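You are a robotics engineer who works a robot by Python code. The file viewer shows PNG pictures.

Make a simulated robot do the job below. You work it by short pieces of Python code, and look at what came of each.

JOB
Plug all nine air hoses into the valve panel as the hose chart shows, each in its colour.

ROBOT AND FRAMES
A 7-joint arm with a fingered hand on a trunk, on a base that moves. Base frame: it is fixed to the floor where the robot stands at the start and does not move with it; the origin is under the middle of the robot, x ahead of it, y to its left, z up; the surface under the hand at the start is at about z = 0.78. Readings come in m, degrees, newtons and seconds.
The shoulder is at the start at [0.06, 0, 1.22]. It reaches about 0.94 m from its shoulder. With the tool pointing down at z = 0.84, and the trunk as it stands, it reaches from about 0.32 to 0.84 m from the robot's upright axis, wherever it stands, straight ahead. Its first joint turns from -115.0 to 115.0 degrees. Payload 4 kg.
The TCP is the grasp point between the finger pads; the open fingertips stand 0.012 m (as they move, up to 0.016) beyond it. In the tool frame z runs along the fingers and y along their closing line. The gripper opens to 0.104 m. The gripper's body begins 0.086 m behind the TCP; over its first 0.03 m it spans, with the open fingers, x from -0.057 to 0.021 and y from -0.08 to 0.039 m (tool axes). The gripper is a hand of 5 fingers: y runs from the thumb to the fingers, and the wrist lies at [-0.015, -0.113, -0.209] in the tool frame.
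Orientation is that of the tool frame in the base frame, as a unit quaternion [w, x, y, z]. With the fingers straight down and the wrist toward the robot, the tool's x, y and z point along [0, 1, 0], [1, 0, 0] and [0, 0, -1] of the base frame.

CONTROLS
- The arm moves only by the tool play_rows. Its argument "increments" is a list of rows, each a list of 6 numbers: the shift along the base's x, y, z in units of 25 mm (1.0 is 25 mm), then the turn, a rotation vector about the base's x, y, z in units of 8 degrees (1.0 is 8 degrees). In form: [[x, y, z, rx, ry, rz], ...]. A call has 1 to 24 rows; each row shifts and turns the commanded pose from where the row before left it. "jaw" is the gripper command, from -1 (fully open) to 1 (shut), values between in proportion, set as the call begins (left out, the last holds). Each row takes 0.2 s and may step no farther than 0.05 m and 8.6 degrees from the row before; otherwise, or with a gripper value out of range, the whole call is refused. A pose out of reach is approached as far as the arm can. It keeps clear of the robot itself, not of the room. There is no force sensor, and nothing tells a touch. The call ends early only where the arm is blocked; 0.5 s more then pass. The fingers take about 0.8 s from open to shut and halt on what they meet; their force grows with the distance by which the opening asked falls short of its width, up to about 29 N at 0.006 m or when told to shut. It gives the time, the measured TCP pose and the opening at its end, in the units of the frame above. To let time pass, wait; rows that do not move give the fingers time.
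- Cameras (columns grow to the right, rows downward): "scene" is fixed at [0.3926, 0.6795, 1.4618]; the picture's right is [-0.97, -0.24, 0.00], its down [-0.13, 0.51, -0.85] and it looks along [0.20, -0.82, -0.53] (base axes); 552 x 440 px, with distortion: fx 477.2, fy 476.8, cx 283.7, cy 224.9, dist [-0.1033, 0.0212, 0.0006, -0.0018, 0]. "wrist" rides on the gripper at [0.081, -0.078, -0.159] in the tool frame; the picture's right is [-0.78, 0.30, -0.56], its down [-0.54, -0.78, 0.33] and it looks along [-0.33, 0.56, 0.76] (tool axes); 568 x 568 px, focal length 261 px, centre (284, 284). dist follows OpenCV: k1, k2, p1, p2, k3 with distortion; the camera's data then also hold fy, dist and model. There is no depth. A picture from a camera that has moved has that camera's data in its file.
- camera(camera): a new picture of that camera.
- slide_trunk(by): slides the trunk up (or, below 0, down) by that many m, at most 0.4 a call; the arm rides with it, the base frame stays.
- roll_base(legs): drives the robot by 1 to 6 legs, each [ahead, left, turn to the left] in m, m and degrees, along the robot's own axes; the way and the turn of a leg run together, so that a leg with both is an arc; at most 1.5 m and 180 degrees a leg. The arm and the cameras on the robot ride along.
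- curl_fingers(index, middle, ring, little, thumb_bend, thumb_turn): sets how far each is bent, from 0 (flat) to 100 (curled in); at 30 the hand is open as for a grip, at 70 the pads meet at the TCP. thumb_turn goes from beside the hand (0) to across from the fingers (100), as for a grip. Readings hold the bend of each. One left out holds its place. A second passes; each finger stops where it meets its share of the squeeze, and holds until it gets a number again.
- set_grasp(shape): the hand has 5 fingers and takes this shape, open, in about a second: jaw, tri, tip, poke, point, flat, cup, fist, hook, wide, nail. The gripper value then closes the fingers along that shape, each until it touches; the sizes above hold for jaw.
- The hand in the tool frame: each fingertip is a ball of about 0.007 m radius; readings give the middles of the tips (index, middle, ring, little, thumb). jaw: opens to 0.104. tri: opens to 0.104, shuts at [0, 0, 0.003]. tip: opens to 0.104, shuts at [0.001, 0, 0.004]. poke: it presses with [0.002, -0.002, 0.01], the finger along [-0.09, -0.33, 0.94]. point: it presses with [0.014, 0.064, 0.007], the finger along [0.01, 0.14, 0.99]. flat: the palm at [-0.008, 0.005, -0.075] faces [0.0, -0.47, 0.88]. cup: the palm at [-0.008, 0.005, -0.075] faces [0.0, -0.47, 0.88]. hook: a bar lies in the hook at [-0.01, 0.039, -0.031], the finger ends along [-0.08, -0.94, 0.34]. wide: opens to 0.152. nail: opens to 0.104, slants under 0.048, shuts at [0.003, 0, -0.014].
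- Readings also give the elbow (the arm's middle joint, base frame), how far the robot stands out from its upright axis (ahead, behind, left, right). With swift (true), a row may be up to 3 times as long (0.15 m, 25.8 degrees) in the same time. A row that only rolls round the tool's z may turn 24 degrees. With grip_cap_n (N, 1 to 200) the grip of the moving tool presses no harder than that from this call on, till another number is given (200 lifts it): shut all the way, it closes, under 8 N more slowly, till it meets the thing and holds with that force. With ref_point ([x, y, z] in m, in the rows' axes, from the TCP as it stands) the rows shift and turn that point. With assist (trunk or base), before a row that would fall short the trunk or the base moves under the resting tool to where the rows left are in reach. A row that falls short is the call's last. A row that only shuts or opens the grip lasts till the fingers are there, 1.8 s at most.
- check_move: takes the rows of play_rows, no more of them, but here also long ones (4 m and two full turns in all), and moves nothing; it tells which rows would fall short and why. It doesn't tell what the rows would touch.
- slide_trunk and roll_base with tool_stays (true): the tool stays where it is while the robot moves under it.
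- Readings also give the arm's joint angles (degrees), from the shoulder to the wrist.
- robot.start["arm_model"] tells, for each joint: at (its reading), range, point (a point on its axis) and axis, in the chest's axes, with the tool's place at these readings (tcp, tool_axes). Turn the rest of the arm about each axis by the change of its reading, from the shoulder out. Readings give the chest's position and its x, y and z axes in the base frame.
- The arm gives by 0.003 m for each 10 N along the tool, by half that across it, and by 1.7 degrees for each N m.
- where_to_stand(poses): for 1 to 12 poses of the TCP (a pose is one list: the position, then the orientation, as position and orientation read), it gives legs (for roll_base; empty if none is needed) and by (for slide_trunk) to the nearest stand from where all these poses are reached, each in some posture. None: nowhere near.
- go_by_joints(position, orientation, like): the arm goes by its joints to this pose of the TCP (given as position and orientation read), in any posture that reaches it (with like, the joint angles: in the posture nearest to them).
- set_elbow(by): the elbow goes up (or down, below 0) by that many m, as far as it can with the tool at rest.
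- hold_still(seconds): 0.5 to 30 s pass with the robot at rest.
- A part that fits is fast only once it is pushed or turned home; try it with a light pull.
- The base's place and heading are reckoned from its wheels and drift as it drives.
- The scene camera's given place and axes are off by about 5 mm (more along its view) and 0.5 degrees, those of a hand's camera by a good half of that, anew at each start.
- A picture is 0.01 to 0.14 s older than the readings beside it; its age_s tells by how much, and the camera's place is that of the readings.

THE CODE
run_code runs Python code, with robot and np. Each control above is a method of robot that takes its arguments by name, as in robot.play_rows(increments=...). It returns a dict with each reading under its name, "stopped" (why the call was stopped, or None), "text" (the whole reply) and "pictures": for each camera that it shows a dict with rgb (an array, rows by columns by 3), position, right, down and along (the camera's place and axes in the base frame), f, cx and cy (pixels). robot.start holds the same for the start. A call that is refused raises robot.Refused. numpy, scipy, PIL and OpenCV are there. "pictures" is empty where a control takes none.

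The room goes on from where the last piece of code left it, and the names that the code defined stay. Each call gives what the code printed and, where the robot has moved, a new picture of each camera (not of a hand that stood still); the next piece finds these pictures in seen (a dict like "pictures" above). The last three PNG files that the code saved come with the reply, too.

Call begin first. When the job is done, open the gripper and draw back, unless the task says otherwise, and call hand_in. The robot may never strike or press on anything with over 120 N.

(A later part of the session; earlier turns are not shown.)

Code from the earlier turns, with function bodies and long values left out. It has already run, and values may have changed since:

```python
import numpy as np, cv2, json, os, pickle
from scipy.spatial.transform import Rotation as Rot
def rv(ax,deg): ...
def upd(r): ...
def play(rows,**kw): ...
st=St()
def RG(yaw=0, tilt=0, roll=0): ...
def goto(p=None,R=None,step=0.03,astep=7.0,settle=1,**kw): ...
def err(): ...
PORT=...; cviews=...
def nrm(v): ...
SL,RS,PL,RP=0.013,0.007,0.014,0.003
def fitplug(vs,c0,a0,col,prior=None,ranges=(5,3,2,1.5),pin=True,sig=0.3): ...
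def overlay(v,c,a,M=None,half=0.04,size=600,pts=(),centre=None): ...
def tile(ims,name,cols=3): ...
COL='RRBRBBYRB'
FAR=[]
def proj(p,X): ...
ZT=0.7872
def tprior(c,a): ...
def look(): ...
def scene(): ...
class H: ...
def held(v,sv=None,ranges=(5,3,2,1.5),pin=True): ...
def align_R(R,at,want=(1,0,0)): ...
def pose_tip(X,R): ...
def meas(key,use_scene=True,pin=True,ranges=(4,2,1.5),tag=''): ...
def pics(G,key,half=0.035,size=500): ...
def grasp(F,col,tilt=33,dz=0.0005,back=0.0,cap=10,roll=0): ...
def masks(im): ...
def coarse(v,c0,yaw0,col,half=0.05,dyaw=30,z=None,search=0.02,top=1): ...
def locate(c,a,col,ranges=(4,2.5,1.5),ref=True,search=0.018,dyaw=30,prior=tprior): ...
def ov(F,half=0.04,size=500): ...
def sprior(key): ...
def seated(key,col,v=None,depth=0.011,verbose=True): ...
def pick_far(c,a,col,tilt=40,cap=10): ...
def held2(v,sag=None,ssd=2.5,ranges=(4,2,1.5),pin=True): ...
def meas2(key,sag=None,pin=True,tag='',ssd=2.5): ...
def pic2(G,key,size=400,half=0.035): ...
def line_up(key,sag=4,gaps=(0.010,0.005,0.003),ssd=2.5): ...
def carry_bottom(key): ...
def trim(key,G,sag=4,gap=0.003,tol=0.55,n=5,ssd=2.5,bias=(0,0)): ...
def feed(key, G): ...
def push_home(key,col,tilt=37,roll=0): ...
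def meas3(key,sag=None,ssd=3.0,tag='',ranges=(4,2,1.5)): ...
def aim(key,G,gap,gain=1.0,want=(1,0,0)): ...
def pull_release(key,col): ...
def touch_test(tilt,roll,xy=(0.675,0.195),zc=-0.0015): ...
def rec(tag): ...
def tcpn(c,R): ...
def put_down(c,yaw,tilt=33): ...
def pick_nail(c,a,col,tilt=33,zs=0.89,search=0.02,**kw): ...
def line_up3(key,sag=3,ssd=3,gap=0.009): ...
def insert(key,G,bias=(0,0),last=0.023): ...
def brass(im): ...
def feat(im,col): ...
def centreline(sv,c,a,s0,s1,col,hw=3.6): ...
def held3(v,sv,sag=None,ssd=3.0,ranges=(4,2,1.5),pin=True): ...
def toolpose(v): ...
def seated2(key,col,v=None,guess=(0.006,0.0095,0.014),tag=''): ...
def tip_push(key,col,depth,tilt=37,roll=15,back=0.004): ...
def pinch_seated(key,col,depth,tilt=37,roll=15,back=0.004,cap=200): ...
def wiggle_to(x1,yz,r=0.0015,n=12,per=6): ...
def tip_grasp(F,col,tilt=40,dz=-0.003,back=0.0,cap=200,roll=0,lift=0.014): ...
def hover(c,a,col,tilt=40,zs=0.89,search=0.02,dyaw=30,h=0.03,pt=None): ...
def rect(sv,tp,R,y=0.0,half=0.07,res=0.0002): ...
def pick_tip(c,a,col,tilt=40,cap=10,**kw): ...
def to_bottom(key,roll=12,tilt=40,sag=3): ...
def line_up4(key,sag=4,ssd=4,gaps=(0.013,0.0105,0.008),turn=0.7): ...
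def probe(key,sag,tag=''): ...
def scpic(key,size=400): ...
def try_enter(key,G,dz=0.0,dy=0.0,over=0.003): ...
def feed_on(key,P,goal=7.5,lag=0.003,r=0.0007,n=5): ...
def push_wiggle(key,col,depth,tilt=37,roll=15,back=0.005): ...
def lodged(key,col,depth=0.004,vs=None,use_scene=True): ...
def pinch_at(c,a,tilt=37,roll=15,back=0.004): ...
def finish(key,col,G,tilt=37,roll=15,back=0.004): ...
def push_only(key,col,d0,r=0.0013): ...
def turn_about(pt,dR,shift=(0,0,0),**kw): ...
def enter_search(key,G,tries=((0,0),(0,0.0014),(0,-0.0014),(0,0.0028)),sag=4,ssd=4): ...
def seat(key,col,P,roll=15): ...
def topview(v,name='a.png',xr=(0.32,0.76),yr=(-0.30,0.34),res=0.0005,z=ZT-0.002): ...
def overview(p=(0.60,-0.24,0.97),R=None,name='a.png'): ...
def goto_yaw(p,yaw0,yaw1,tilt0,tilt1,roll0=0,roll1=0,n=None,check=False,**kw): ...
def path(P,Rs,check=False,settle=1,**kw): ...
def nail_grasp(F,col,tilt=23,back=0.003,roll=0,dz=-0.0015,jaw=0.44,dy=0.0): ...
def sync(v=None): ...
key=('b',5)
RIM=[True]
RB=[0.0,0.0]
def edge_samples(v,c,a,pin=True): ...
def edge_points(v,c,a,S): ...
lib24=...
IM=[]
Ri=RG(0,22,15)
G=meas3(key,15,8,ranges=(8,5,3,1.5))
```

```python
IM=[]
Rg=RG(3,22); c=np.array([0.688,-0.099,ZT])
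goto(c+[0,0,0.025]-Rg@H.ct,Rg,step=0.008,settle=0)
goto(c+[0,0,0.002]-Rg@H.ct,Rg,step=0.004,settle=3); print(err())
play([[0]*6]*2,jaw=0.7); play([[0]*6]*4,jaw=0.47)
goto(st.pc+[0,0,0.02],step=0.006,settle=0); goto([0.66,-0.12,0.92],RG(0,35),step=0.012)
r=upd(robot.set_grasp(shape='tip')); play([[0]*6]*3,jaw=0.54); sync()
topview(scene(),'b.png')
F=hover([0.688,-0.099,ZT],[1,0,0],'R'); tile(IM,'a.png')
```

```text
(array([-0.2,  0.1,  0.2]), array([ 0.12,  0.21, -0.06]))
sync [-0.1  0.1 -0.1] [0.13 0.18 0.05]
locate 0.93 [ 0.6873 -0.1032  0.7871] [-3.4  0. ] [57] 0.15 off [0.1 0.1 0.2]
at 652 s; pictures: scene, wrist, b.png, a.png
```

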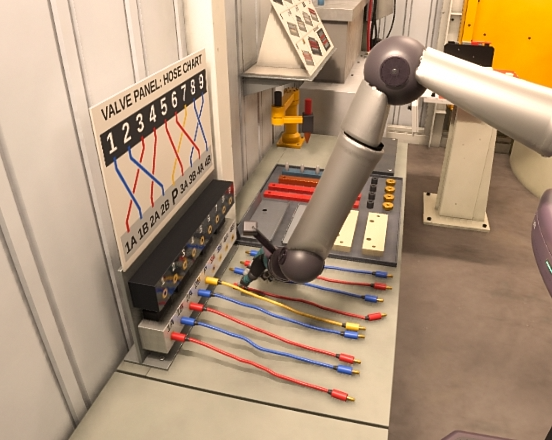

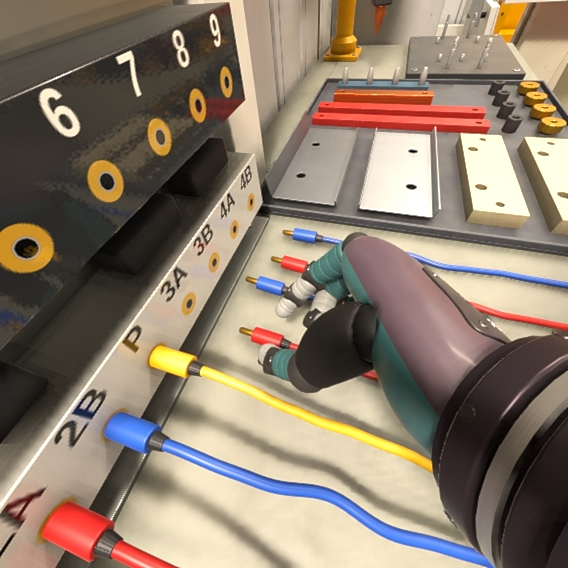

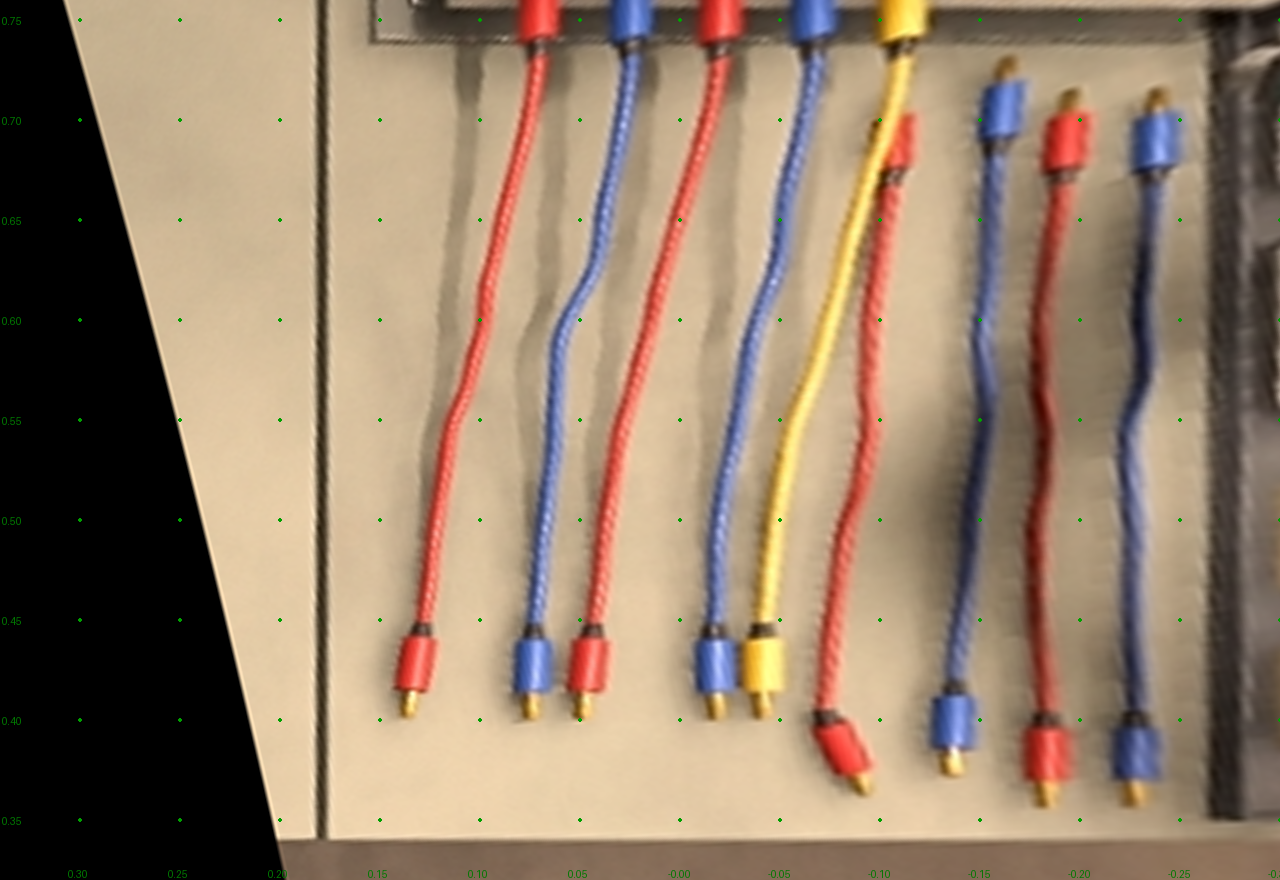

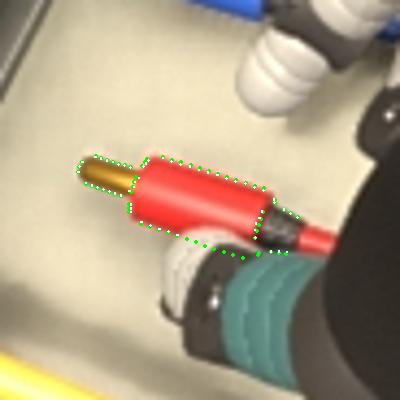

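```python
lib25=r'''
MINT=[25.0]
def aim(key,G,gap,gain=1.0,want=(1,0,0)):
    w=Rot.from_matrix(align_R(np.eye(3),G['a'],want)).as_rotvec()*gain
    for k in range(12):
        Ri=Rot.from_rotvec(w).as_matrix()
        if np.degrees(np.arcsin((Ri@st.Rc)[0,2]))>=MINT[0]: break
        w=w*0.7
    goto(PORT[key]+[-gap,0,0]-Ri@(G['tip']-st.pc),Ri@st.Rc,step=0.004,astep=3,settle=3)
def bottom(key,c,a,col,F=None):
    if F is None: F=hover(c,a,col)
    if not F['ok']: return 'no fit'
    G=tip_grasp(F,col,40,dz=-0.001,cap=10); IM.append(ov(G,size=400))
    if not G['ok']: return 'no grasp'
    to_bottom(key); G=line_up4(key)
    if G is None: return 'lost'
    if np.degrees(np.arccos(G['a'][0]))>3.5:
        aim(key,G,0.014,0.6); G=line_up4(key,G['sag'],3,gaps=(0.011,0.009),turn=0)
    P=enter_search(key,G)
    if P is None: return 'not entered'
    return seat(key,col,P)
'''
open('lib25.py','w').write(lib25); exec(lib25)
IM=[]; key=('b',5)
print(bottom(key,None,None,'R',F)); tile(IM,'a.png',5)
```

```text
grasp: touch [0.3 0.3 3.3] tip h [0.2 2.3] c0 [-2.1 -0.8  2. ] w 0.0053 ct [-3.4  0.   4. ] tips above plug 2.4 ang [-1.2  0.6] [47] 0.18 True
A tip-port [-15.7  -2.    0.4] ang [-3.1  1.4] | wrist only [-15.8  -1.6   2.1] [-2.6  4.1] sag 5.3 [45, [(20, -0.6, 0.14, 0.05), (-27, -0.2, 0.25, 0.09)]] rms 0.25 rings 10 ct [-3.   0.   4.7] w 0.0052
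B0 tip-port [-13.    1.    0.9] ang [-0.2  1.1] | wrist only [-13.2   0.9   0.8] [-0.6 -0.5] sag 5.7 [45, [(20, -0.1, 0.15, -0.0), (-27, 0.6, 0.25, -0.08)]] rms 0.23 rings 10 ct [-3.6 -0.3  4.6] w 0.0054
B1 tip-port [-10.5  -0.3   0.6] ang [-0.1  2. ] | wrist only [-10.7  -0.2   1. ] [-0.3  1. ] sag 6.5 [45, [(20, -0.3, 0.14, 0.02), (-27, 0.6, 0.22, -0.07)]] rms 0.23 rings 10 ct [-3.5 -0.4  4.6] w 0.0054
B2 tip-port [-8.3 -0.  -0.4] ang [-1.4  1.1] | wrist only [-8.6  0.2  0.6] [-1.5  1. ] sag 5.9 [44, [(20, -0.5, 0.13, 0.04), (-27, 0.5, 0.19, -0.04)]] rms 0.23 rings 10 ct [-3.2 -0.7  4.5] w 0.0052
  feed enter [2.6 0.4 0.7] ang [-0.8  1.9] [22] rings 6 ct [-3.3 -1.1  3.8] off [ 0.6 -0.5  0.4] w 0.0052
  feed on [4.  1.2 2.5] ang [0.7 2.8] [22] rings 5 ct [-2.9 -1.2  2.7] off [-0.4 -0.2  0.2] w 0.0058
  feed on [4.6 1.4 2.3] ang [2.3 3.6] [21] rings 5 ct [-3.3 -1.   3. ] off [-0.9 -0.7  0.2] w 0.0056
  feed on [6.6 1.2 2.1] ang [-0.3  3.4] [20] rings 5 ct [-2.8 -1.2  3.5] off [-0.4  0.1  0. ] w 0.0056
lodged depth 7.0 [-1.9  3.2] [42] 0.21 [0.1 0.1 0.4 0.5 0.9 0.1] (-0.2, 0.22)
  pinch err [ 0.6 -0.3  0.4]
levelled depth 7.1 ang [0.8 0.8] [31] rms 0.23 rings 9 off [ 0.7 -0.4  0.9] ct [ 2.5 -0.2  5.9] w 0.0049
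push 11.6 depth 7.8 ang [1.  1.1] [31] rms 0.24 rings 9 off [-1.9 -0.6  0. ] ct [ 2.1 -0.4  4.6] w 0.0048
push 14.3 depth 9.1 ang [0.7 0.8] [31] rms 0.19 rings 8 off [-3.3 -0.3  0. ] ct [ 2.1 -0.4  4.5] w 0.0048
push 17.6 depth 13.9 ang [0.4 1.6] [31] rms 0.17 rings 7 off [-2.3  0.   0.3] ct [ 2.3 -0.2  5.2] w 0.0049
pull: depth 14.4 ang [-1.5  0.8] [31] rms 0.25 rings 7 tool-cmd [2.1 0.7 0.7] ct [ 3.9 -0.2  6.5] w 0.0048
free: depth 14.7 ang [-0.1  2.1] [44] rms 0.20 rings 9 tool-cmd [0.6 0.2 0.1] ct [ 7.4 -0.2 30.8] w 0.0236
True
at 696 s; pictures: scene, wrist, a.png
```

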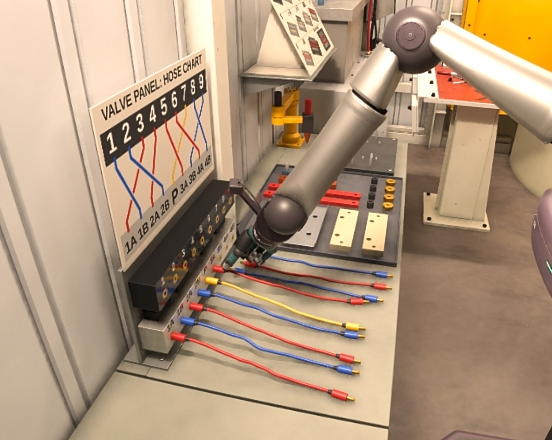

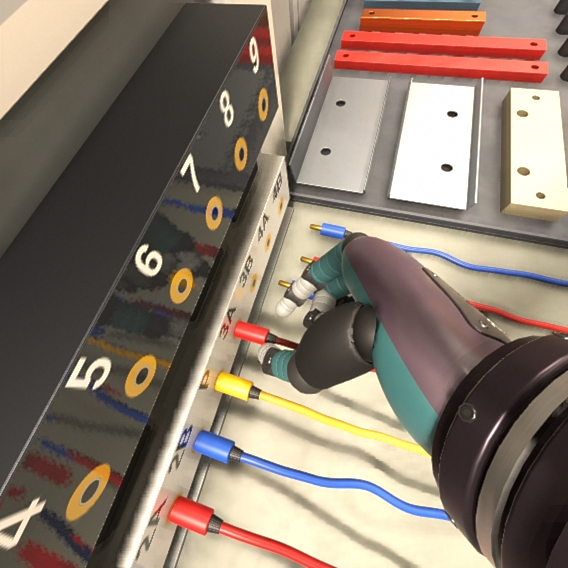

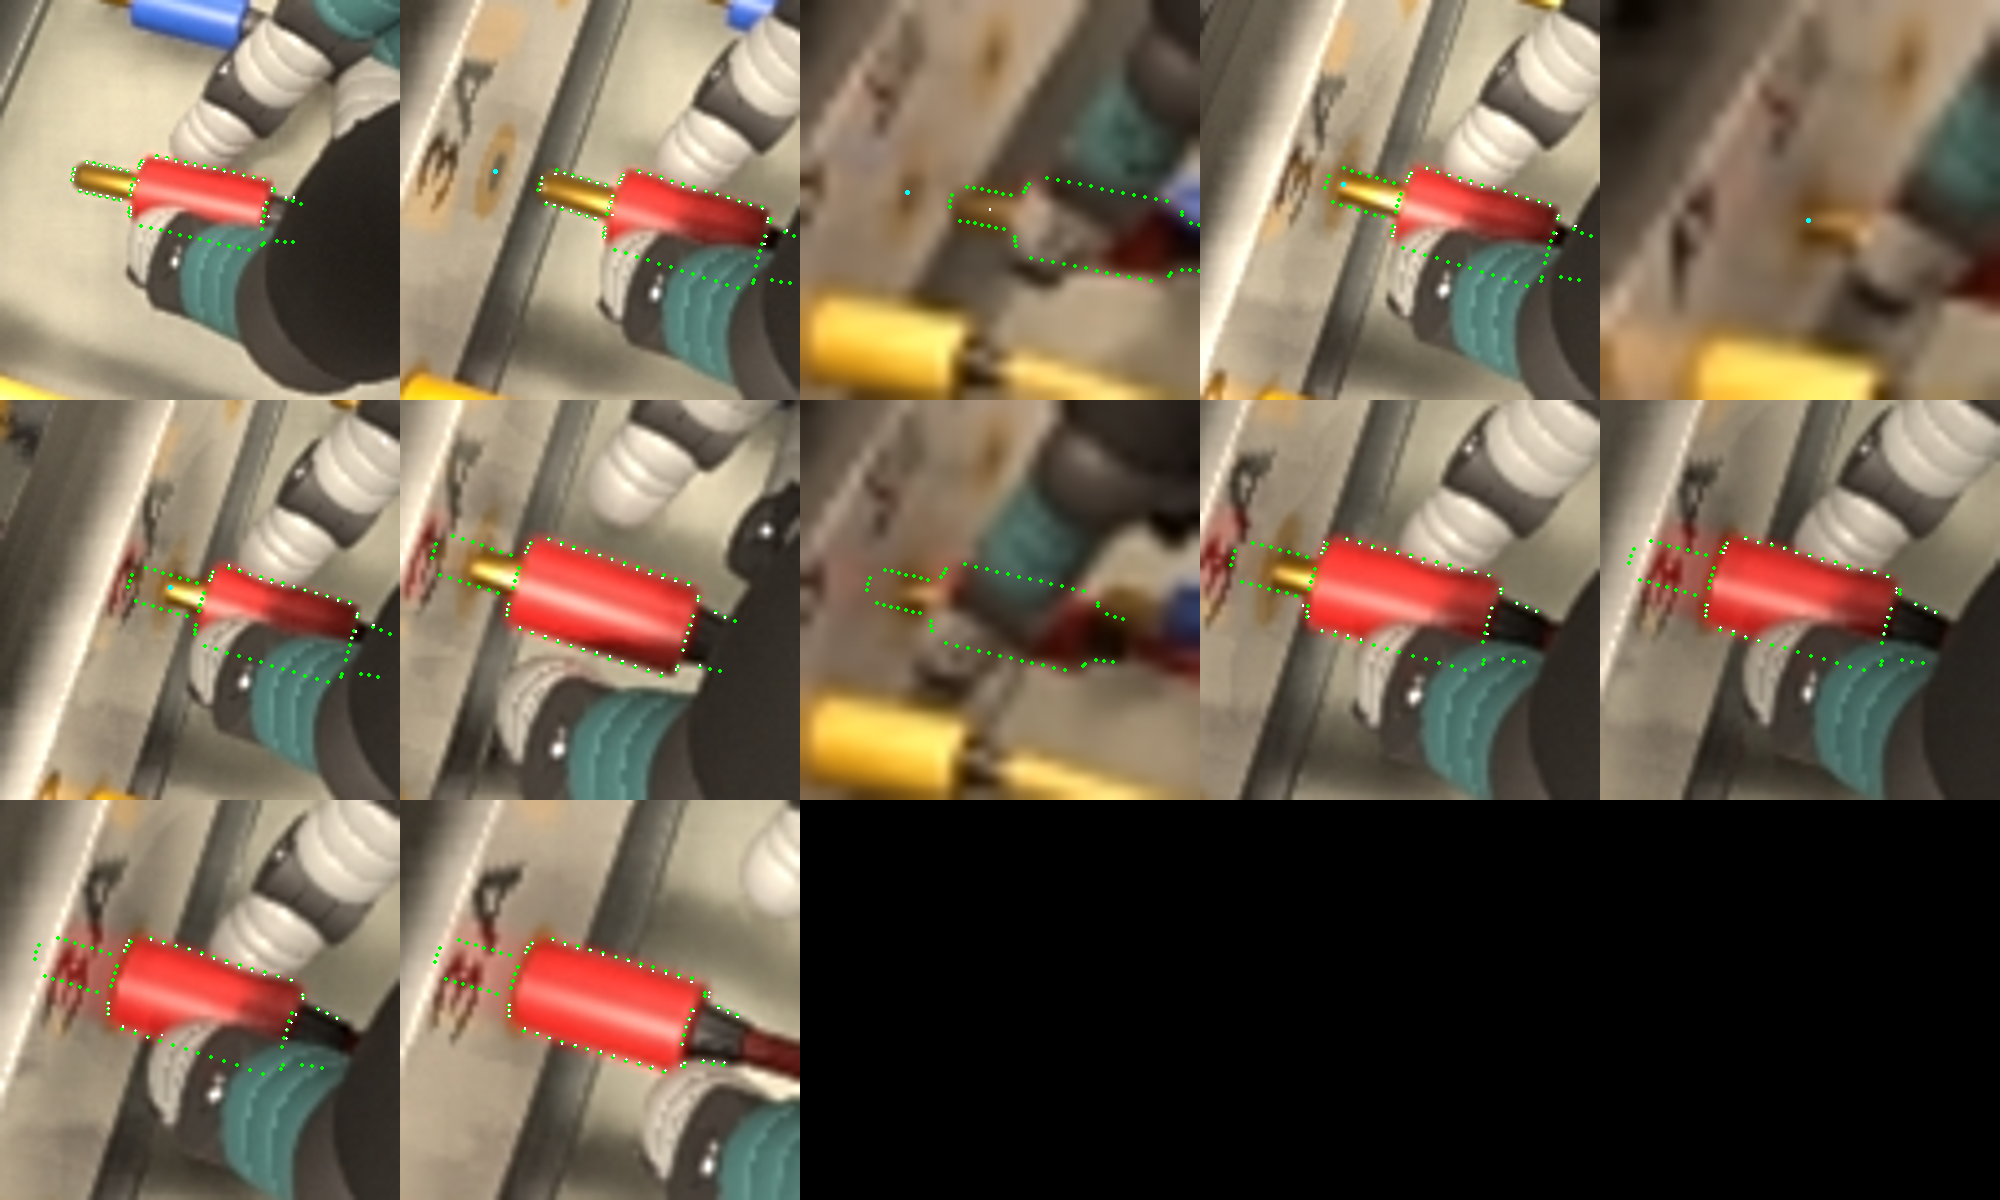

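```python
lib25=lib25.replace("dz=-0.001,cap=10)","dz=-0.001,cap=10,back=0.0015)"); open('lib25.py','w').write(lib25); exec(lib25)
IM=[]; key=('b',6)
print(bottom(key,[0.703,-0.16,ZT],[1,-0.1,0],'B')); tile(IM,'a.png',5)
```

```text
locate 0.72 [ 0.7031 -0.1574  0.7872] [-5.1  0.3] [50] 0.15 off [0.9 1.1 0.2]
grasp: touch [1.3 1.4 3.1] tip h [2.9 3.6] c0 [ 0.9 -0.8  5.4] w 0.0115 ct [0.3 0.2 4.8] tips above plug 1.8 ang [-3.4 -0. ] [53] 0.15 True
A tip-port [-15.8  -1.6  -0.8] ang [-3.4  1.4] | wrist only [-16.   -1.4   0.4] [-3.2  2.2] sag 4.8 [49, [(20, -0.6, 0.14, 0.07)]] rms 0.19 rings 8 ct [0.  0.4 6.1] w 0.0106
B0 tip-port [-12.9  -0.5   0.8] ang [-1.4  1.8] | wrist only [-13.   -0.3   1.4] [-1.3  2.1] sag 5.8 [49, [(20, -0.3, 0.14, 0.04)]] rms 0.17 rings 8 ct [0.1 0.3 5.9] w 0.0106
B1 tip-port [-10.5   1.    0.9] ang [-0.8  1.1] | wrist only [-10.6   1.2   1.8] [-0.7  1.6] sag 6.6 [48, [(20, -0.5, 0.15, 0.07)]] rms 0.18 rings 8 ct [-0.   0.4  6.2] w 0.0106
B2 tip-port [-8.  -1.  -0.4] ang [-1.1  1.7] | wrist only [-8.1 -0.9  0.2] [-1.  2.] sag 7.3 [50, [(20, -0.3, 0.14, 0.04)]] rms 0.21 rings 8 ct [0.1 0.3 6. ] w 0.0106
  feed enter [2.4 0.4 0.9] ang [-0.8  2.8] [29] rings 6 ct [-0.1  0.1  5.8] off [0.5 0.1 0. ] w 0.0106
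  feed on [3.4 0.4 1. ] ang [-0.2  3.2] [24] rings 6 ct [-0.8  0.2  5.5] off [-0.2 -0.  -0.5] w 0.0093
  feed on [4.2 0.6 2.3] ang [-0.2  4. ] [27] rings 5 ct [-0.5  0.1  5.1] off [-0.3  0.2  0. ] w 0.0099
  feed on [4.1 0.5 1.8] ang [-0.1  3.7] [25] rings 5 ct [-0.9  0.   4.7] off [-0.7 -0.1 -0.5] w 0.01
lodged depth 4.6 [0.6 6.8] [44] 0.2 [0.2 0.1 0.5 0.4 1.2 0.1] (0.3, 0.1)
  pinch err [ 0.2  0.4 -0.4]
levelled depth 4.9 ang [1.4 0.4] [36] rms 0.20 rings 7 off [ 0.1  0.1 -0.4] ct [3.6 0.3 5.4] w 0.0079
push 9.4 depth 8.0 ang [ 2.  -0.3] [37] rms 0.24 rings 7 off [-0.8 -0.3 -0.4] ct [3.4 0.2 4.8] w 0.0075
push 12.5 depth 9.4 ang [2.8 1.1] [35] rms 0.21 rings 7 off [-2.1 -0.5 -0.9] ct [3.2 0.2 4.5] w 0.0074
push 15.9 depth 12.7 ang [0.5 0.3] [35] rms 0.22 rings 7 off [-2.3  0.5 -1.3] ct [3.7 0.1 4.1] w 0.0074
push 21.2 depth 14.0 ang [0.9 0.2] [34] rms 0.23 rings 5 off [-5.4  0.3 -1. ] ct [2.7 0.2 3.9] w 0.0074
pull: depth 14.3 ang [-0.6  0.1] [33] rms 0.21 rings 7 tool-cmd [ 2.   1.  -0.7] ct [4.7 0.4 5.7] w 0.0072
free: depth 14.2 ang [ 1.4 -1.3] [45] rms 0.14 rings 7 tool-cmd [ 0.4  0.  -0.4] ct [ 7.7  0.2 30. ] w 0.0255
True
at 748 s; pictures: scene, wrist, a.png
```

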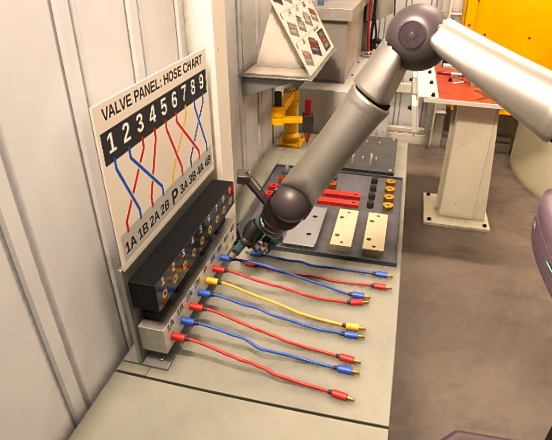

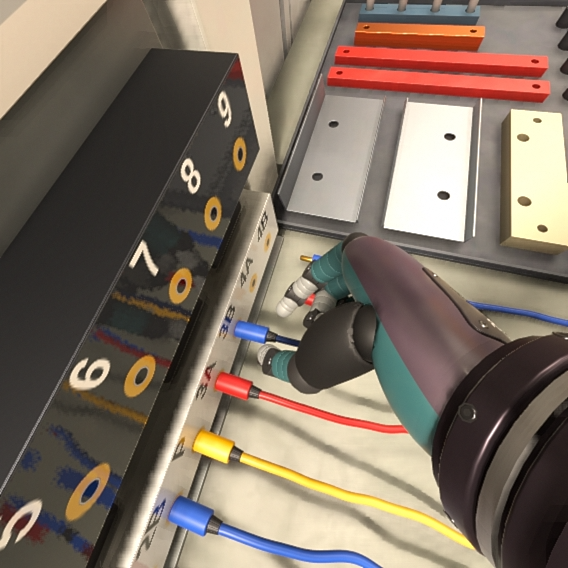

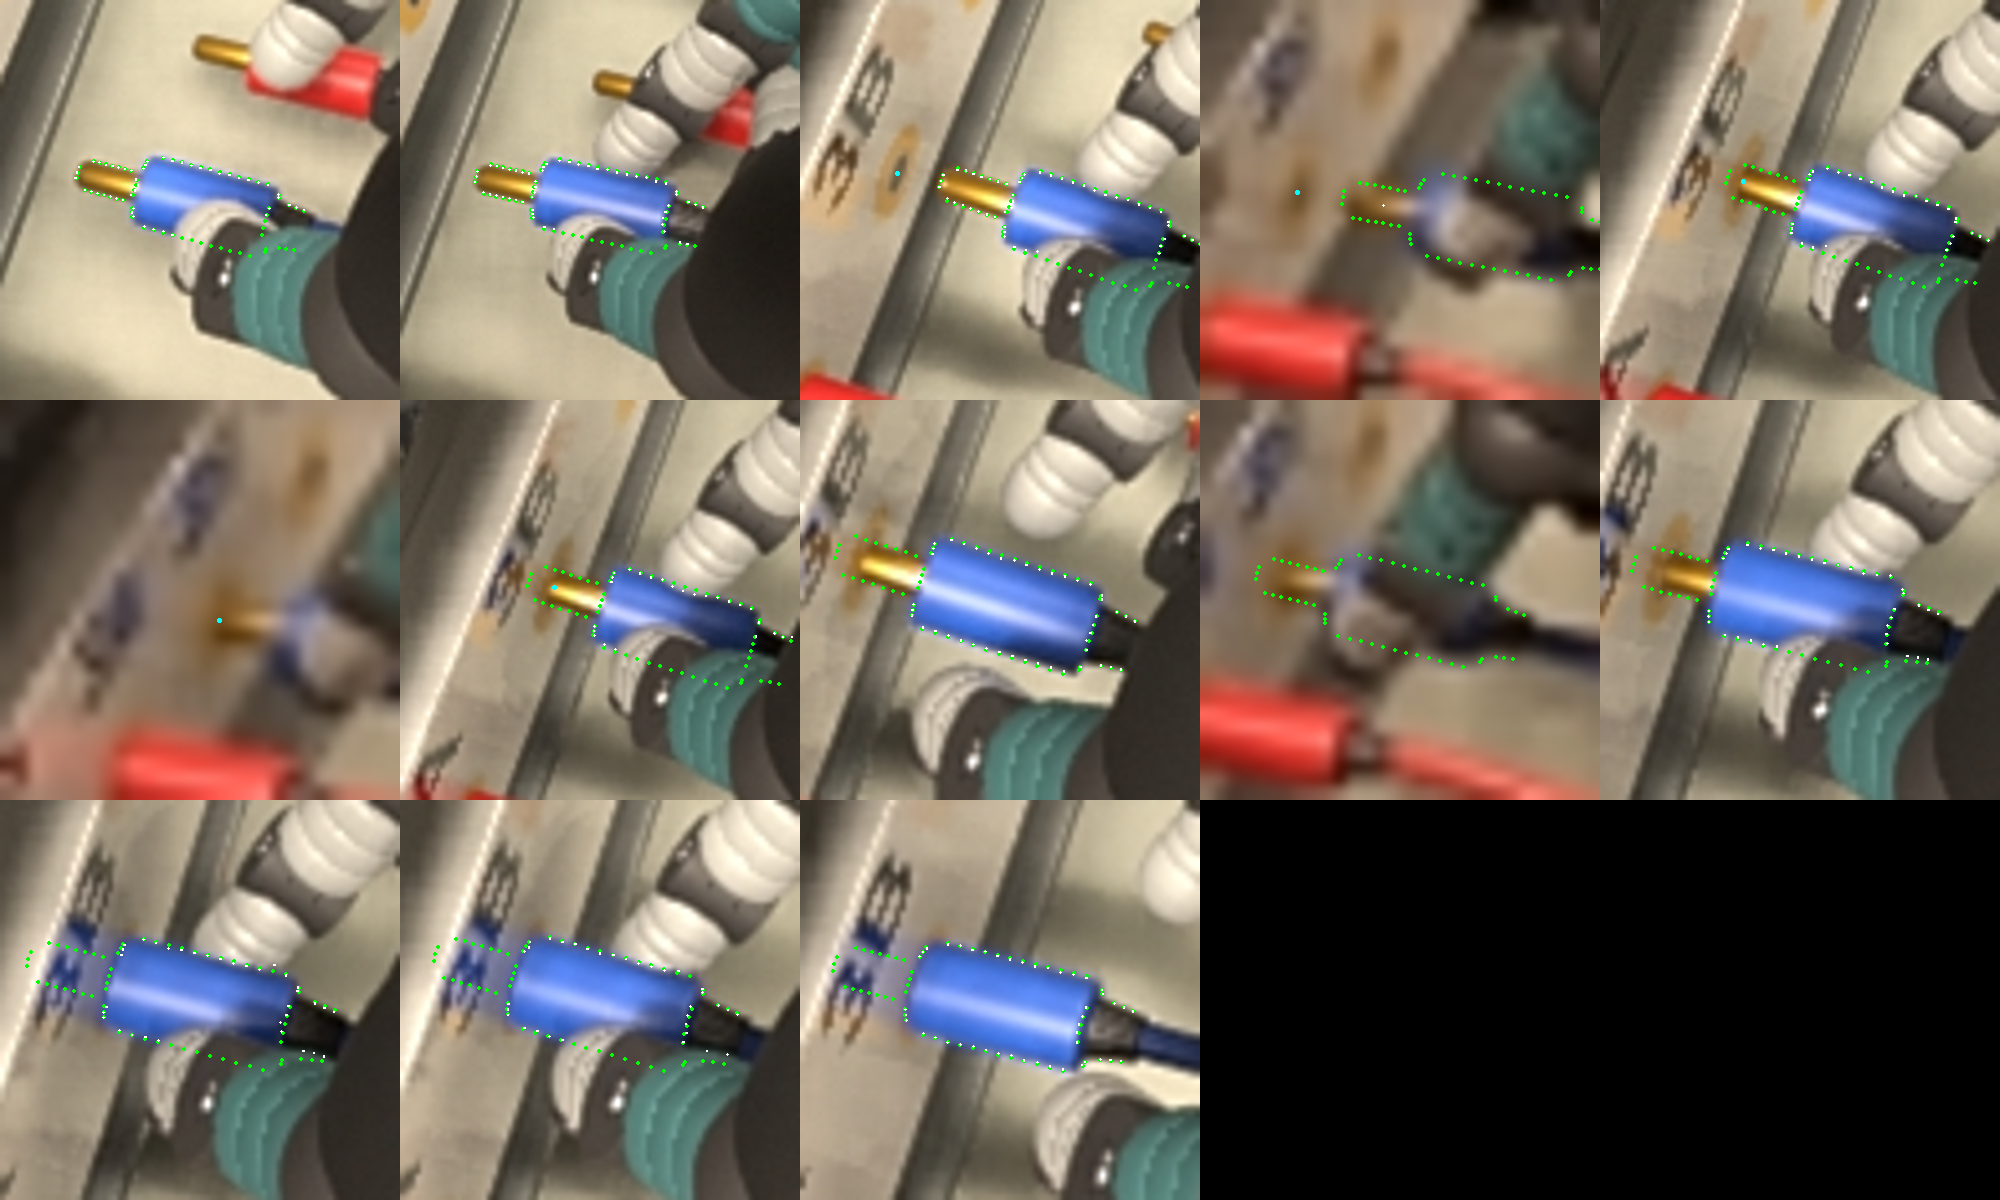

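```python
IM=[]; key=('b',7)
print(bottom(key,[0.688,-0.192,ZT],[1,-0.1,0],'R')); tile(IM,'a.png',5)
```

```text
locate 0.81 [ 0.6878 -0.1911  0.7872] [-6.   0.1] [52] 0.15 off [-0.2  0.7 -1. ]
grasp: touch [0.8 1.8 0.7] tip h [2.4 3.3] c0 [ 0.9 -0.8  5.3] w 0.0134 ct [0.2 0.2 5.3] tips above plug 2.8 ang [-4.4  0.8] [53] 0.17 True
A tip-port [-17.6  -0.1   0.4] ang [-1.4  3.2] | wrist only [-17.7  -0.1   0.3] [-1.5  2.5] sag 7.0 [53, [(20, -0.1, 0.15, -0.02), (-27, 0.4, 0.18, -0.08)]] rms 0.24 rings 6 ct [-0.1  0.4  6. ] w 0.0133
B0 tip-port [-13.2  -0.3   0.2] ang [-1.   1.7] | wrist only [-13.3  -0.1   1.3] [-0.8  2.3] sag 7.7 [53, [(20, -0.5, 0.11, 0.07), (-27, 0.4, 0.2, -0.03)]] rms 0.24 rings 6 ct [-0.1  0.3  6.1] w 0.0133
B1 tip-port [-9.6 -1.7 -0.7] ang [-4.6  2.6] | wrist only [-9.8 -1.6 -0.3] [-4.8  1.6] sag 9.3 [50, [(20, -0.3, 0.09, 0.01), (-27, 0.7, 0.26, -0.17)]] rms 0.19 rings 6 ct [0.2 0.4 6.7] w 0.0121
B2 tip-port [-8.  -0.1  0.3] ang [-4.3  3.9] | wrist only [-8.2 -0.   0.6] [-4.6  2.2] sag 10.5 [50, [(20, -0.3, 0.12, -0.01), (-27, 1.0, 0.25, -0.26)]] rms 0.22 rings 6 ct [0.1 0.4 6.9] w 0.012
A tip-port [-13.7   0.2   0.7] ang [-2.2  2.5] | wrist only [-13.9   0.4   1.3] [-2.3  1.7] sag 11.7 [50, [(20, -0.4, 0.11, 0.03), (-27, 0.7, 0.19, -0.12)]] rms 0.21 rings 6 ct [-0.   0.5  7.2] w 0.012
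B0 tip-port [-11.4  -0.5   0.6] ang [-2.   4.4] | wrist only [-11.5  -0.2   1.8] [-2.  4.] sag 13.6 [49, [(20, -0.6, 0.09, 0.06), (-27, 0.7, 0.25, -0.11)]] rms 0.19 rings 6 ct [-0.   0.6  7.4] w 0.012
B1 tip-port [-8.8  0.7  0.8] ang [-1.9  5.7] | wrist only [-8.9  0.7  0.9] [-2.2  3.9] sag 14.9 [47, [(20, -0.2, 0.13, -0.0), (-27, 0.9, 0.22, -0.18)]] rms 0.19 rings 6 ct [0.1 0.5 7.3] w 0.012
  feed enter [2.5 0.3 1.1] ang [-1.5  5.9] [27] rings 4 ct [-0.   0.2  6.6] off [-0.7  0.5 -0.5] w 0.012
  feed on [3.3 0.2 0.6] ang [-1.9  5.6] [16] rings 4 ct [-2.3  0.1  7.3] off [-0.8  0.2  0.4] w 0.0105
lodged depth 3.3 [0. 8.] [0] 9 [14.9  7.3  2.7 17.5  3.9  0.1] None
CHECK
False
at 780 s; pictures: scene, wrist, a.png
```

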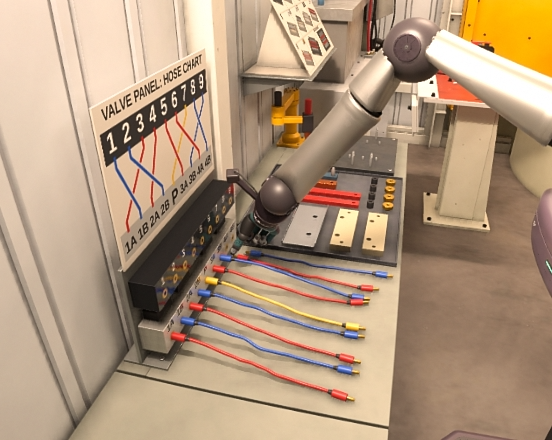

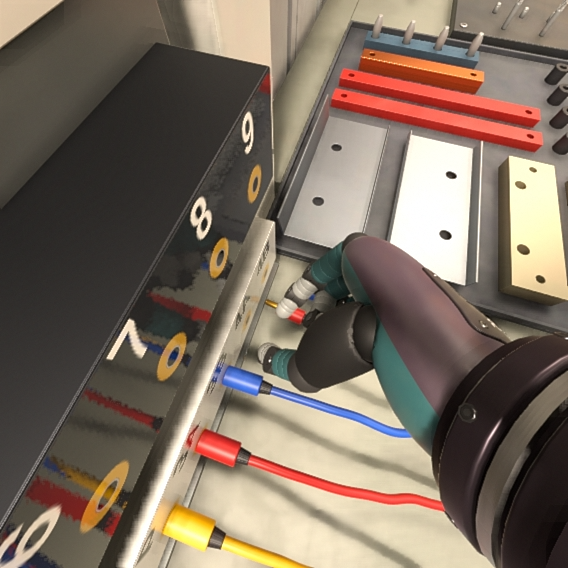

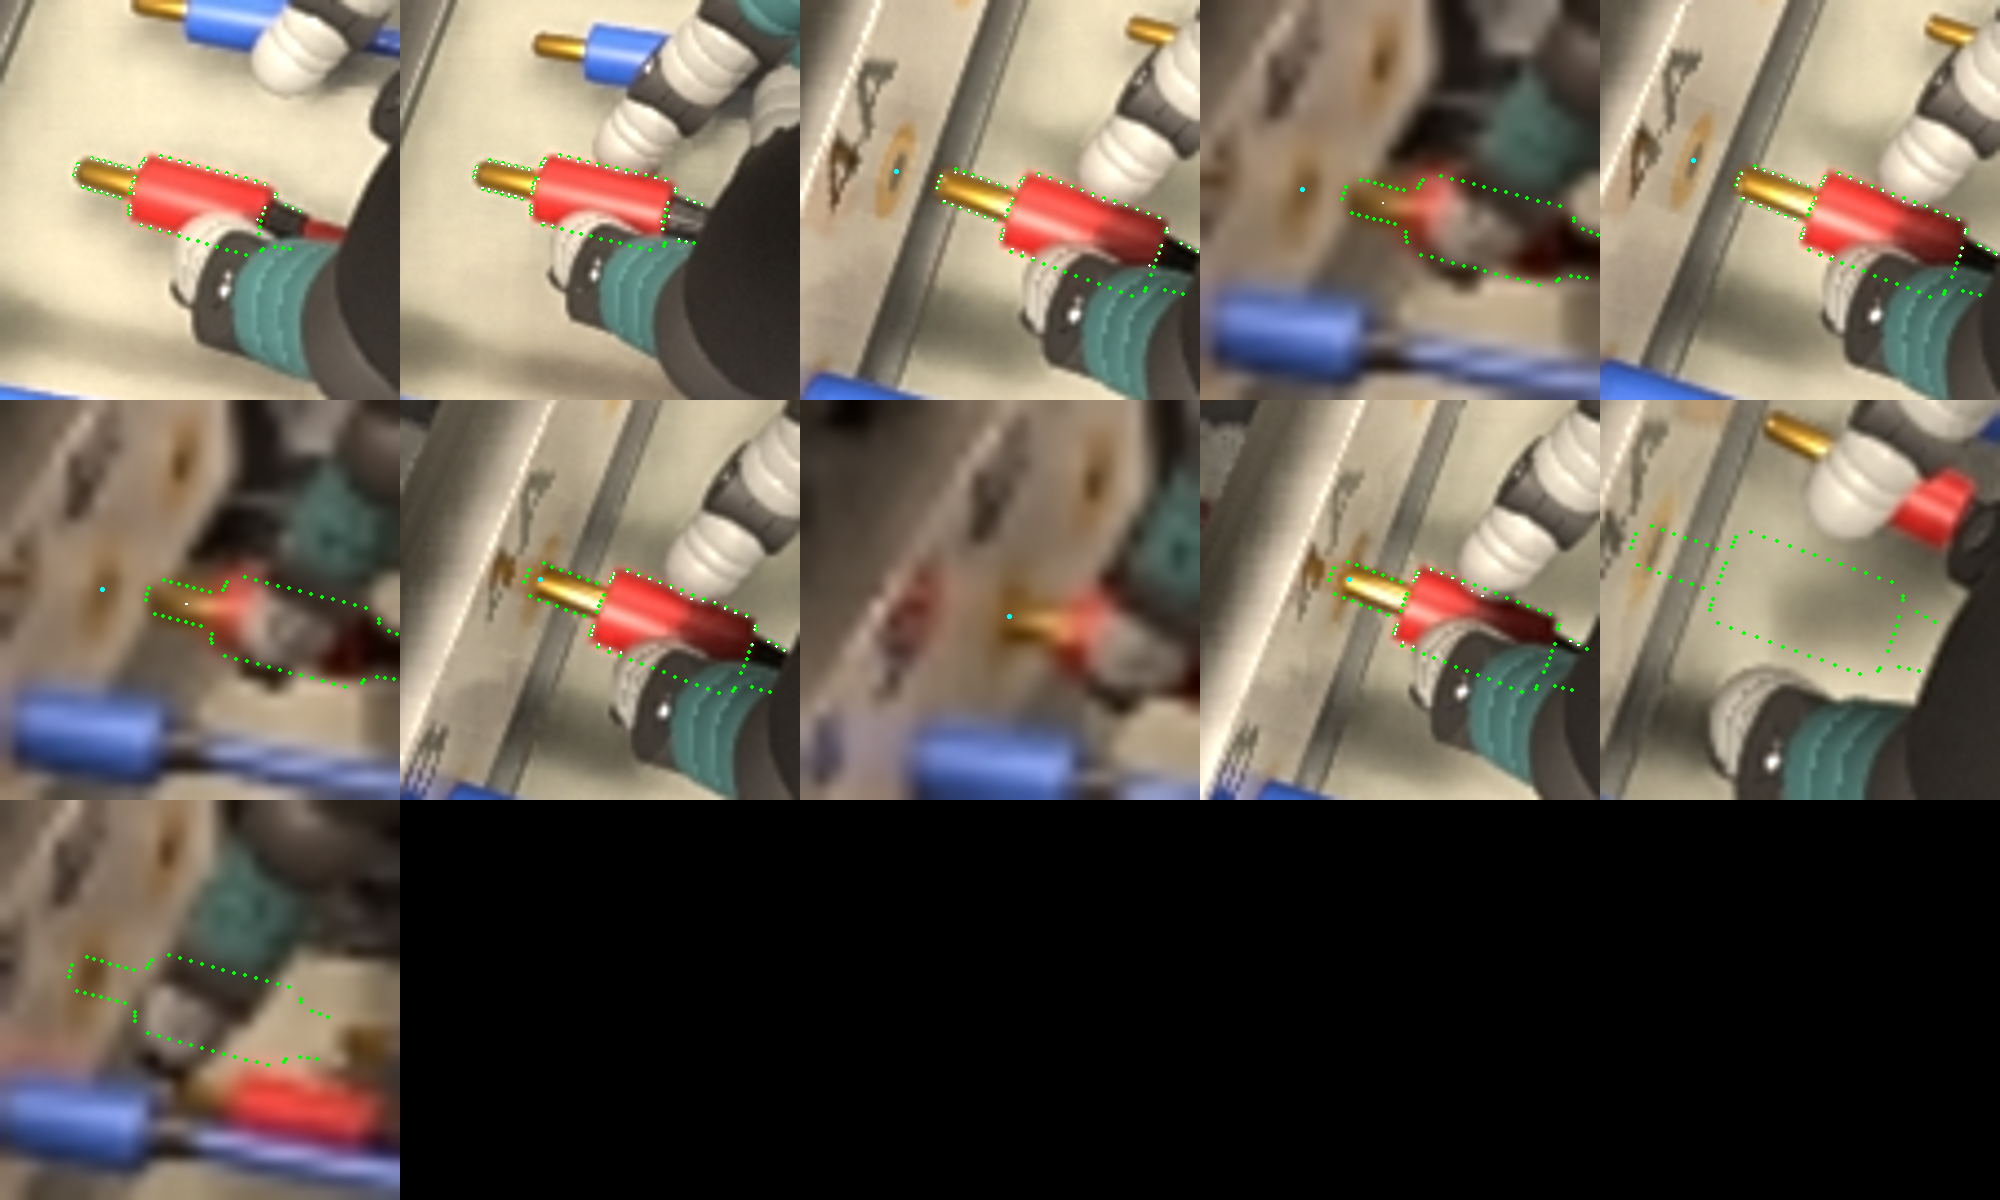

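```python
IM=[]
goto(st.pc+[-0.02,0,0.01],RG(0,40),step=0.008,settle=1)
F=hover([0.708,-0.19,ZT],[1,-0.1,0],'R',search=0.025)
assert F['ok']
G=tip_grasp(F,'R',40,dz=-0.001,cap=10,back=0.0015); IM.append(ov(G,size=400))
def firm(wmax=0.0085,caps=(10,12,14,16)):
    for cp in caps:
        if st.r['grip_width']<wmax: break
        play([[0]*6]*4,jaw=1,grip_cap_n=cp); v=look(); H.tm=(v['tips'][0]+v['tips'][4])/2; G=held2(v,0,3)
        print('  cap',cp,'w',st.r['grip_width'],'ct',(G['ct']*1000).round(1),G['n'],'tips',v['tips'][0]*1000,v['tips'][4]*1000)
        if G['n'][0]>28: H.ct,H.at=G['ct'],G['at']
    return st.r['grip_width']>0.003
if G['ok']: print(firm())
IM.append(overlay(look(),F['c']+[0,0,0.012],None,size=400)); tile(IM,'a.png',5)
```

```text
locate 0.97 [ 0.7135 -0.2035  0.7872] [-5.8 -0.1] [66] 0.16 off [-0.5  0.6  0.5]
grasp: touch [-1.8 -0.   4.7] tip h [1.7 2.7] c0 [ 0.4 -0.8  5.2] w 0.0067 ct [-0.  -1.8  5.1] tips above plug 2.3 ang [-4.   0.3] [53] 0.2 True
True
at 790 s; pictures: scene, wrist, a.png
```

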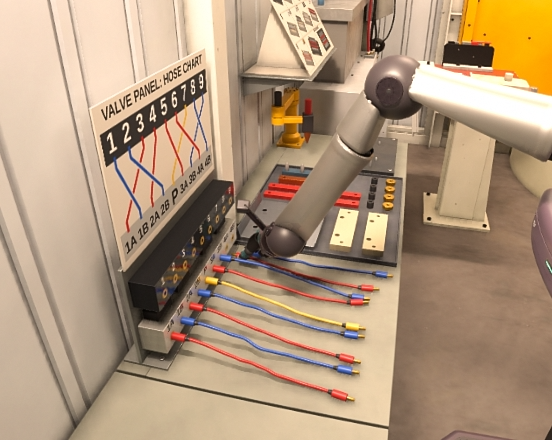

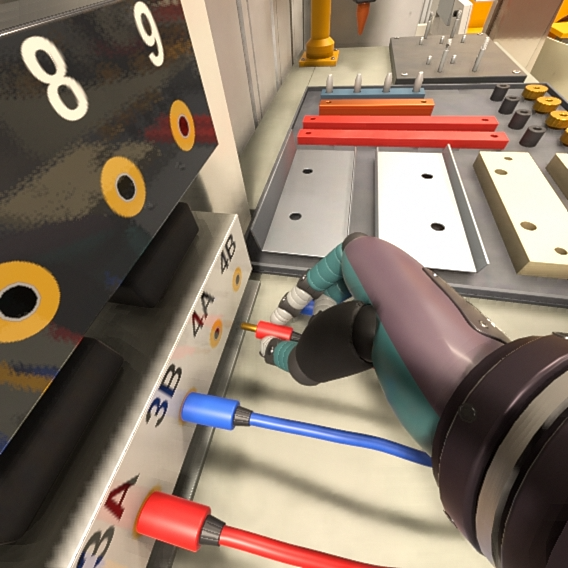

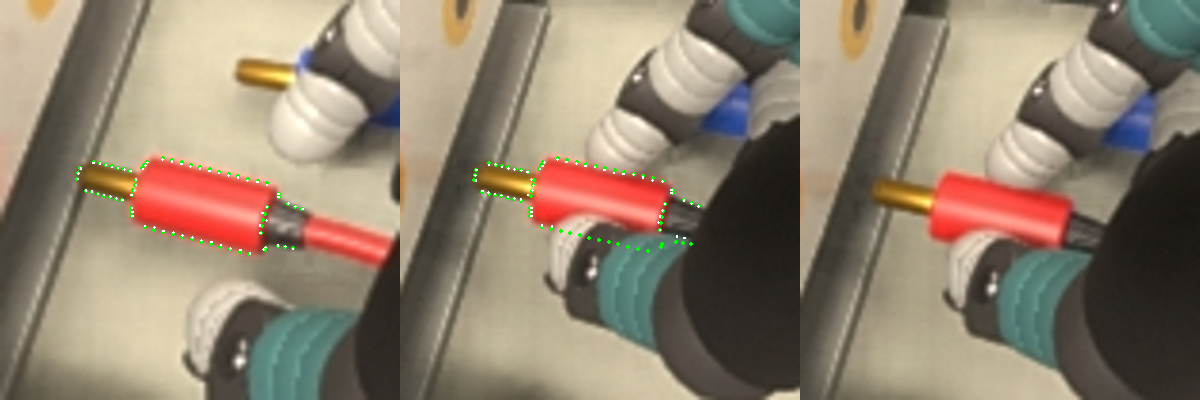

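```python
lib26=r'''
def bottom2(key,col):
    if st.pc[0]>0.697: goto([0.69,st.pc[1],st.pc[2]],step=0.008,settle=0)
    to_bottom(key); G=line_up4(key)
    if G is None: return 'lost'
    if np.degrees(np.arccos(G['a'][0]))>3.5:
        aim(key,G,0.014,0.6); G=line_up4(key,G['sag'],3,gaps=(0.011,0.009),turn=0)
    P=enter_search(key,G)
    if P is None: return 'not entered'
    return seat(key,col,P)
'''
open('lib26.py','w').write(lib26); exec(lib26)
IM=[]; print(bottom2(key,'R')); tile(IM,'a.png',5)
```

```text
A tip-port [-17.   -1.   -1.4] ang [-3.9 -0.7] | wrist only [-17.1  -1.1  -1.9] [-4.3 -2.5] sag 3.2 [49, [(20, -0.0, 0.15, -0.05), (-27, 0.7, 0.17, -0.17)]] rms 0.19 rings 6 ct [-0.1 -1.3  6.2] w 0.0039
B0 tip-port [-13.4  -1.   -0.6] ang [-1.6  0.6] | wrist only [-13.6  -0.9   0.1] [-1.7  0.3] sag 4.0 [49, [(20, -0.4, 0.12, 0.05), (-27, 0.5, 0.22, -0.04)]] rms 0.19 rings 6 ct [-0.4 -1.1  6.6] w 0.0039
B1 tip-port [-11.    1.6   0.9] ang [0.4 2.5] | wrist only [-11.1   1.8   2. ] [0.5 3.2] sag 5.5 [48, [(20, -0.5, 0.13, 0.09), (-27, 0.2, 0.23, 0.05)]] rms 0.18 rings 6 ct [-0.4 -1.3  5.9] w 0.0055
B2 tip-port [-7.8  1.  -0.1] ang [3.1 2.9] | wrist only [-8.1  1.7  3.3] [3.9 6.3] sag 5.2 [49, [(20, -1.1, 0.16, 0.11), (-27, 0.2, 0.23, 0.03)]] rms 0.29 rings 6 ct [-1.2 -1.   6.4] w 0.0054
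A tip-port [-13.1  -0.6   0.4] ang [-0.9  1.8] | wrist only [-13.2  -0.5   0.9] [-1.   1.5] sag 6.3 [49, [(20, -0.3, 0.08, 0.02), (-27, 0.4, 0.19, -0.06)]] rms 0.21 rings 6 ct [-0.7 -1.6  6.9] w 0.0055
B0 tip-port [-11.   -0.5   0.5] ang [-1.  2.] | wrist only [-11.1  -0.3   1.6] [-0.9  2.9] sag 6.5 [48, [(20, -0.5, 0.07, 0.08), (-27, 0.2, 0.21, 0.05)]] rms 0.22 rings 6 ct [-0.6 -1.6  7. ] w 0.0055
B1 tip-port [-9.5  1.2  0.5] ang [-0.8  2.4] | wrist only [-9.7  1.4  1.3] [-0.8  2.1] sag 6.8 [48, [(20, -0.4, 0.13, 0.04), (-27, 0.5, 0.23, -0.08)]] rms 0.20 rings 6 ct [-0.6 -2.   6.3] w 0.0053
  feed enter [2.2 0.5 1.1] ang [-0.9  3.1] [28] rings 5 ct [-0.5 -2.4  5.7] off [-0.9  1.  -0.1] w 0.0052
  feed on [3.8 0.7 1.9] ang [-0.   3.5] [27] rings 5 ct [-0.5 -2.3  5.3] off [-1.2  1.  -0.3] w 0.0057
  feed on [4.1 0.7 1.6] ang [0.7 4.3] [27] rings 5 ct [-0.7 -2.2  5.3] off [-2.4  0.7 -0.9] w 0.0048
lodged depth 4.3 [0.4 6.7] [44] 0.23 [0.2 0.1 0.5 0.5 1.2 0.1] (-0.1, 0.19)
  pinch err [0.1 0.6 0.1]
levelled depth 5.0 ang [1.9 0.3] [38] rms 0.23 rings 5 off [-0.9  1.   0.2] ct [3.6 1.  6.1] w 0.0062
push 9.5 depth 7.5 ang [3.1 0. ] [36] rms 0.20 rings 5 off [-2.1  1.1 -0.7] ct [3.7 1.1 4.8] w 0.0055
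push 12.0 depth 8.4 ang [3.5 0.2] [36] rms 0.20 rings 5 off [-2.9  0.8 -0.9] ct [3.  1.  4.2] w 0.0054
push 14.9 depth 9.9 ang [2.3 0.5] [36] rms 0.21 rings 5 off [-4.2  1.2 -1.3] ct [3.2 0.9 3.8] w 0.0054
push 18.4 depth 14.4 ang [1.  1.5] [35] rms 0.25 rings 5 off [-3.9  1.8 -1.6] ct [3.9 0.8 4.2] w 0.0054
pull: depth 14.4 ang [ 0.2 -0.2] [35] rms 0.23 rings 5 tool-cmd [ 2.6  2.3 -0.9] ct [5.1 1.1 5.5] w 0.0054
free: depth 14.2 ang [0.7 0.2] [45] rms 0.20 rings 5 tool-cmd [ 0.1  0.7 -0.2] ct [ 8.1  0.  31.3] w 0.0234
True
at 836 s; pictures: scene, wrist, a.png
```

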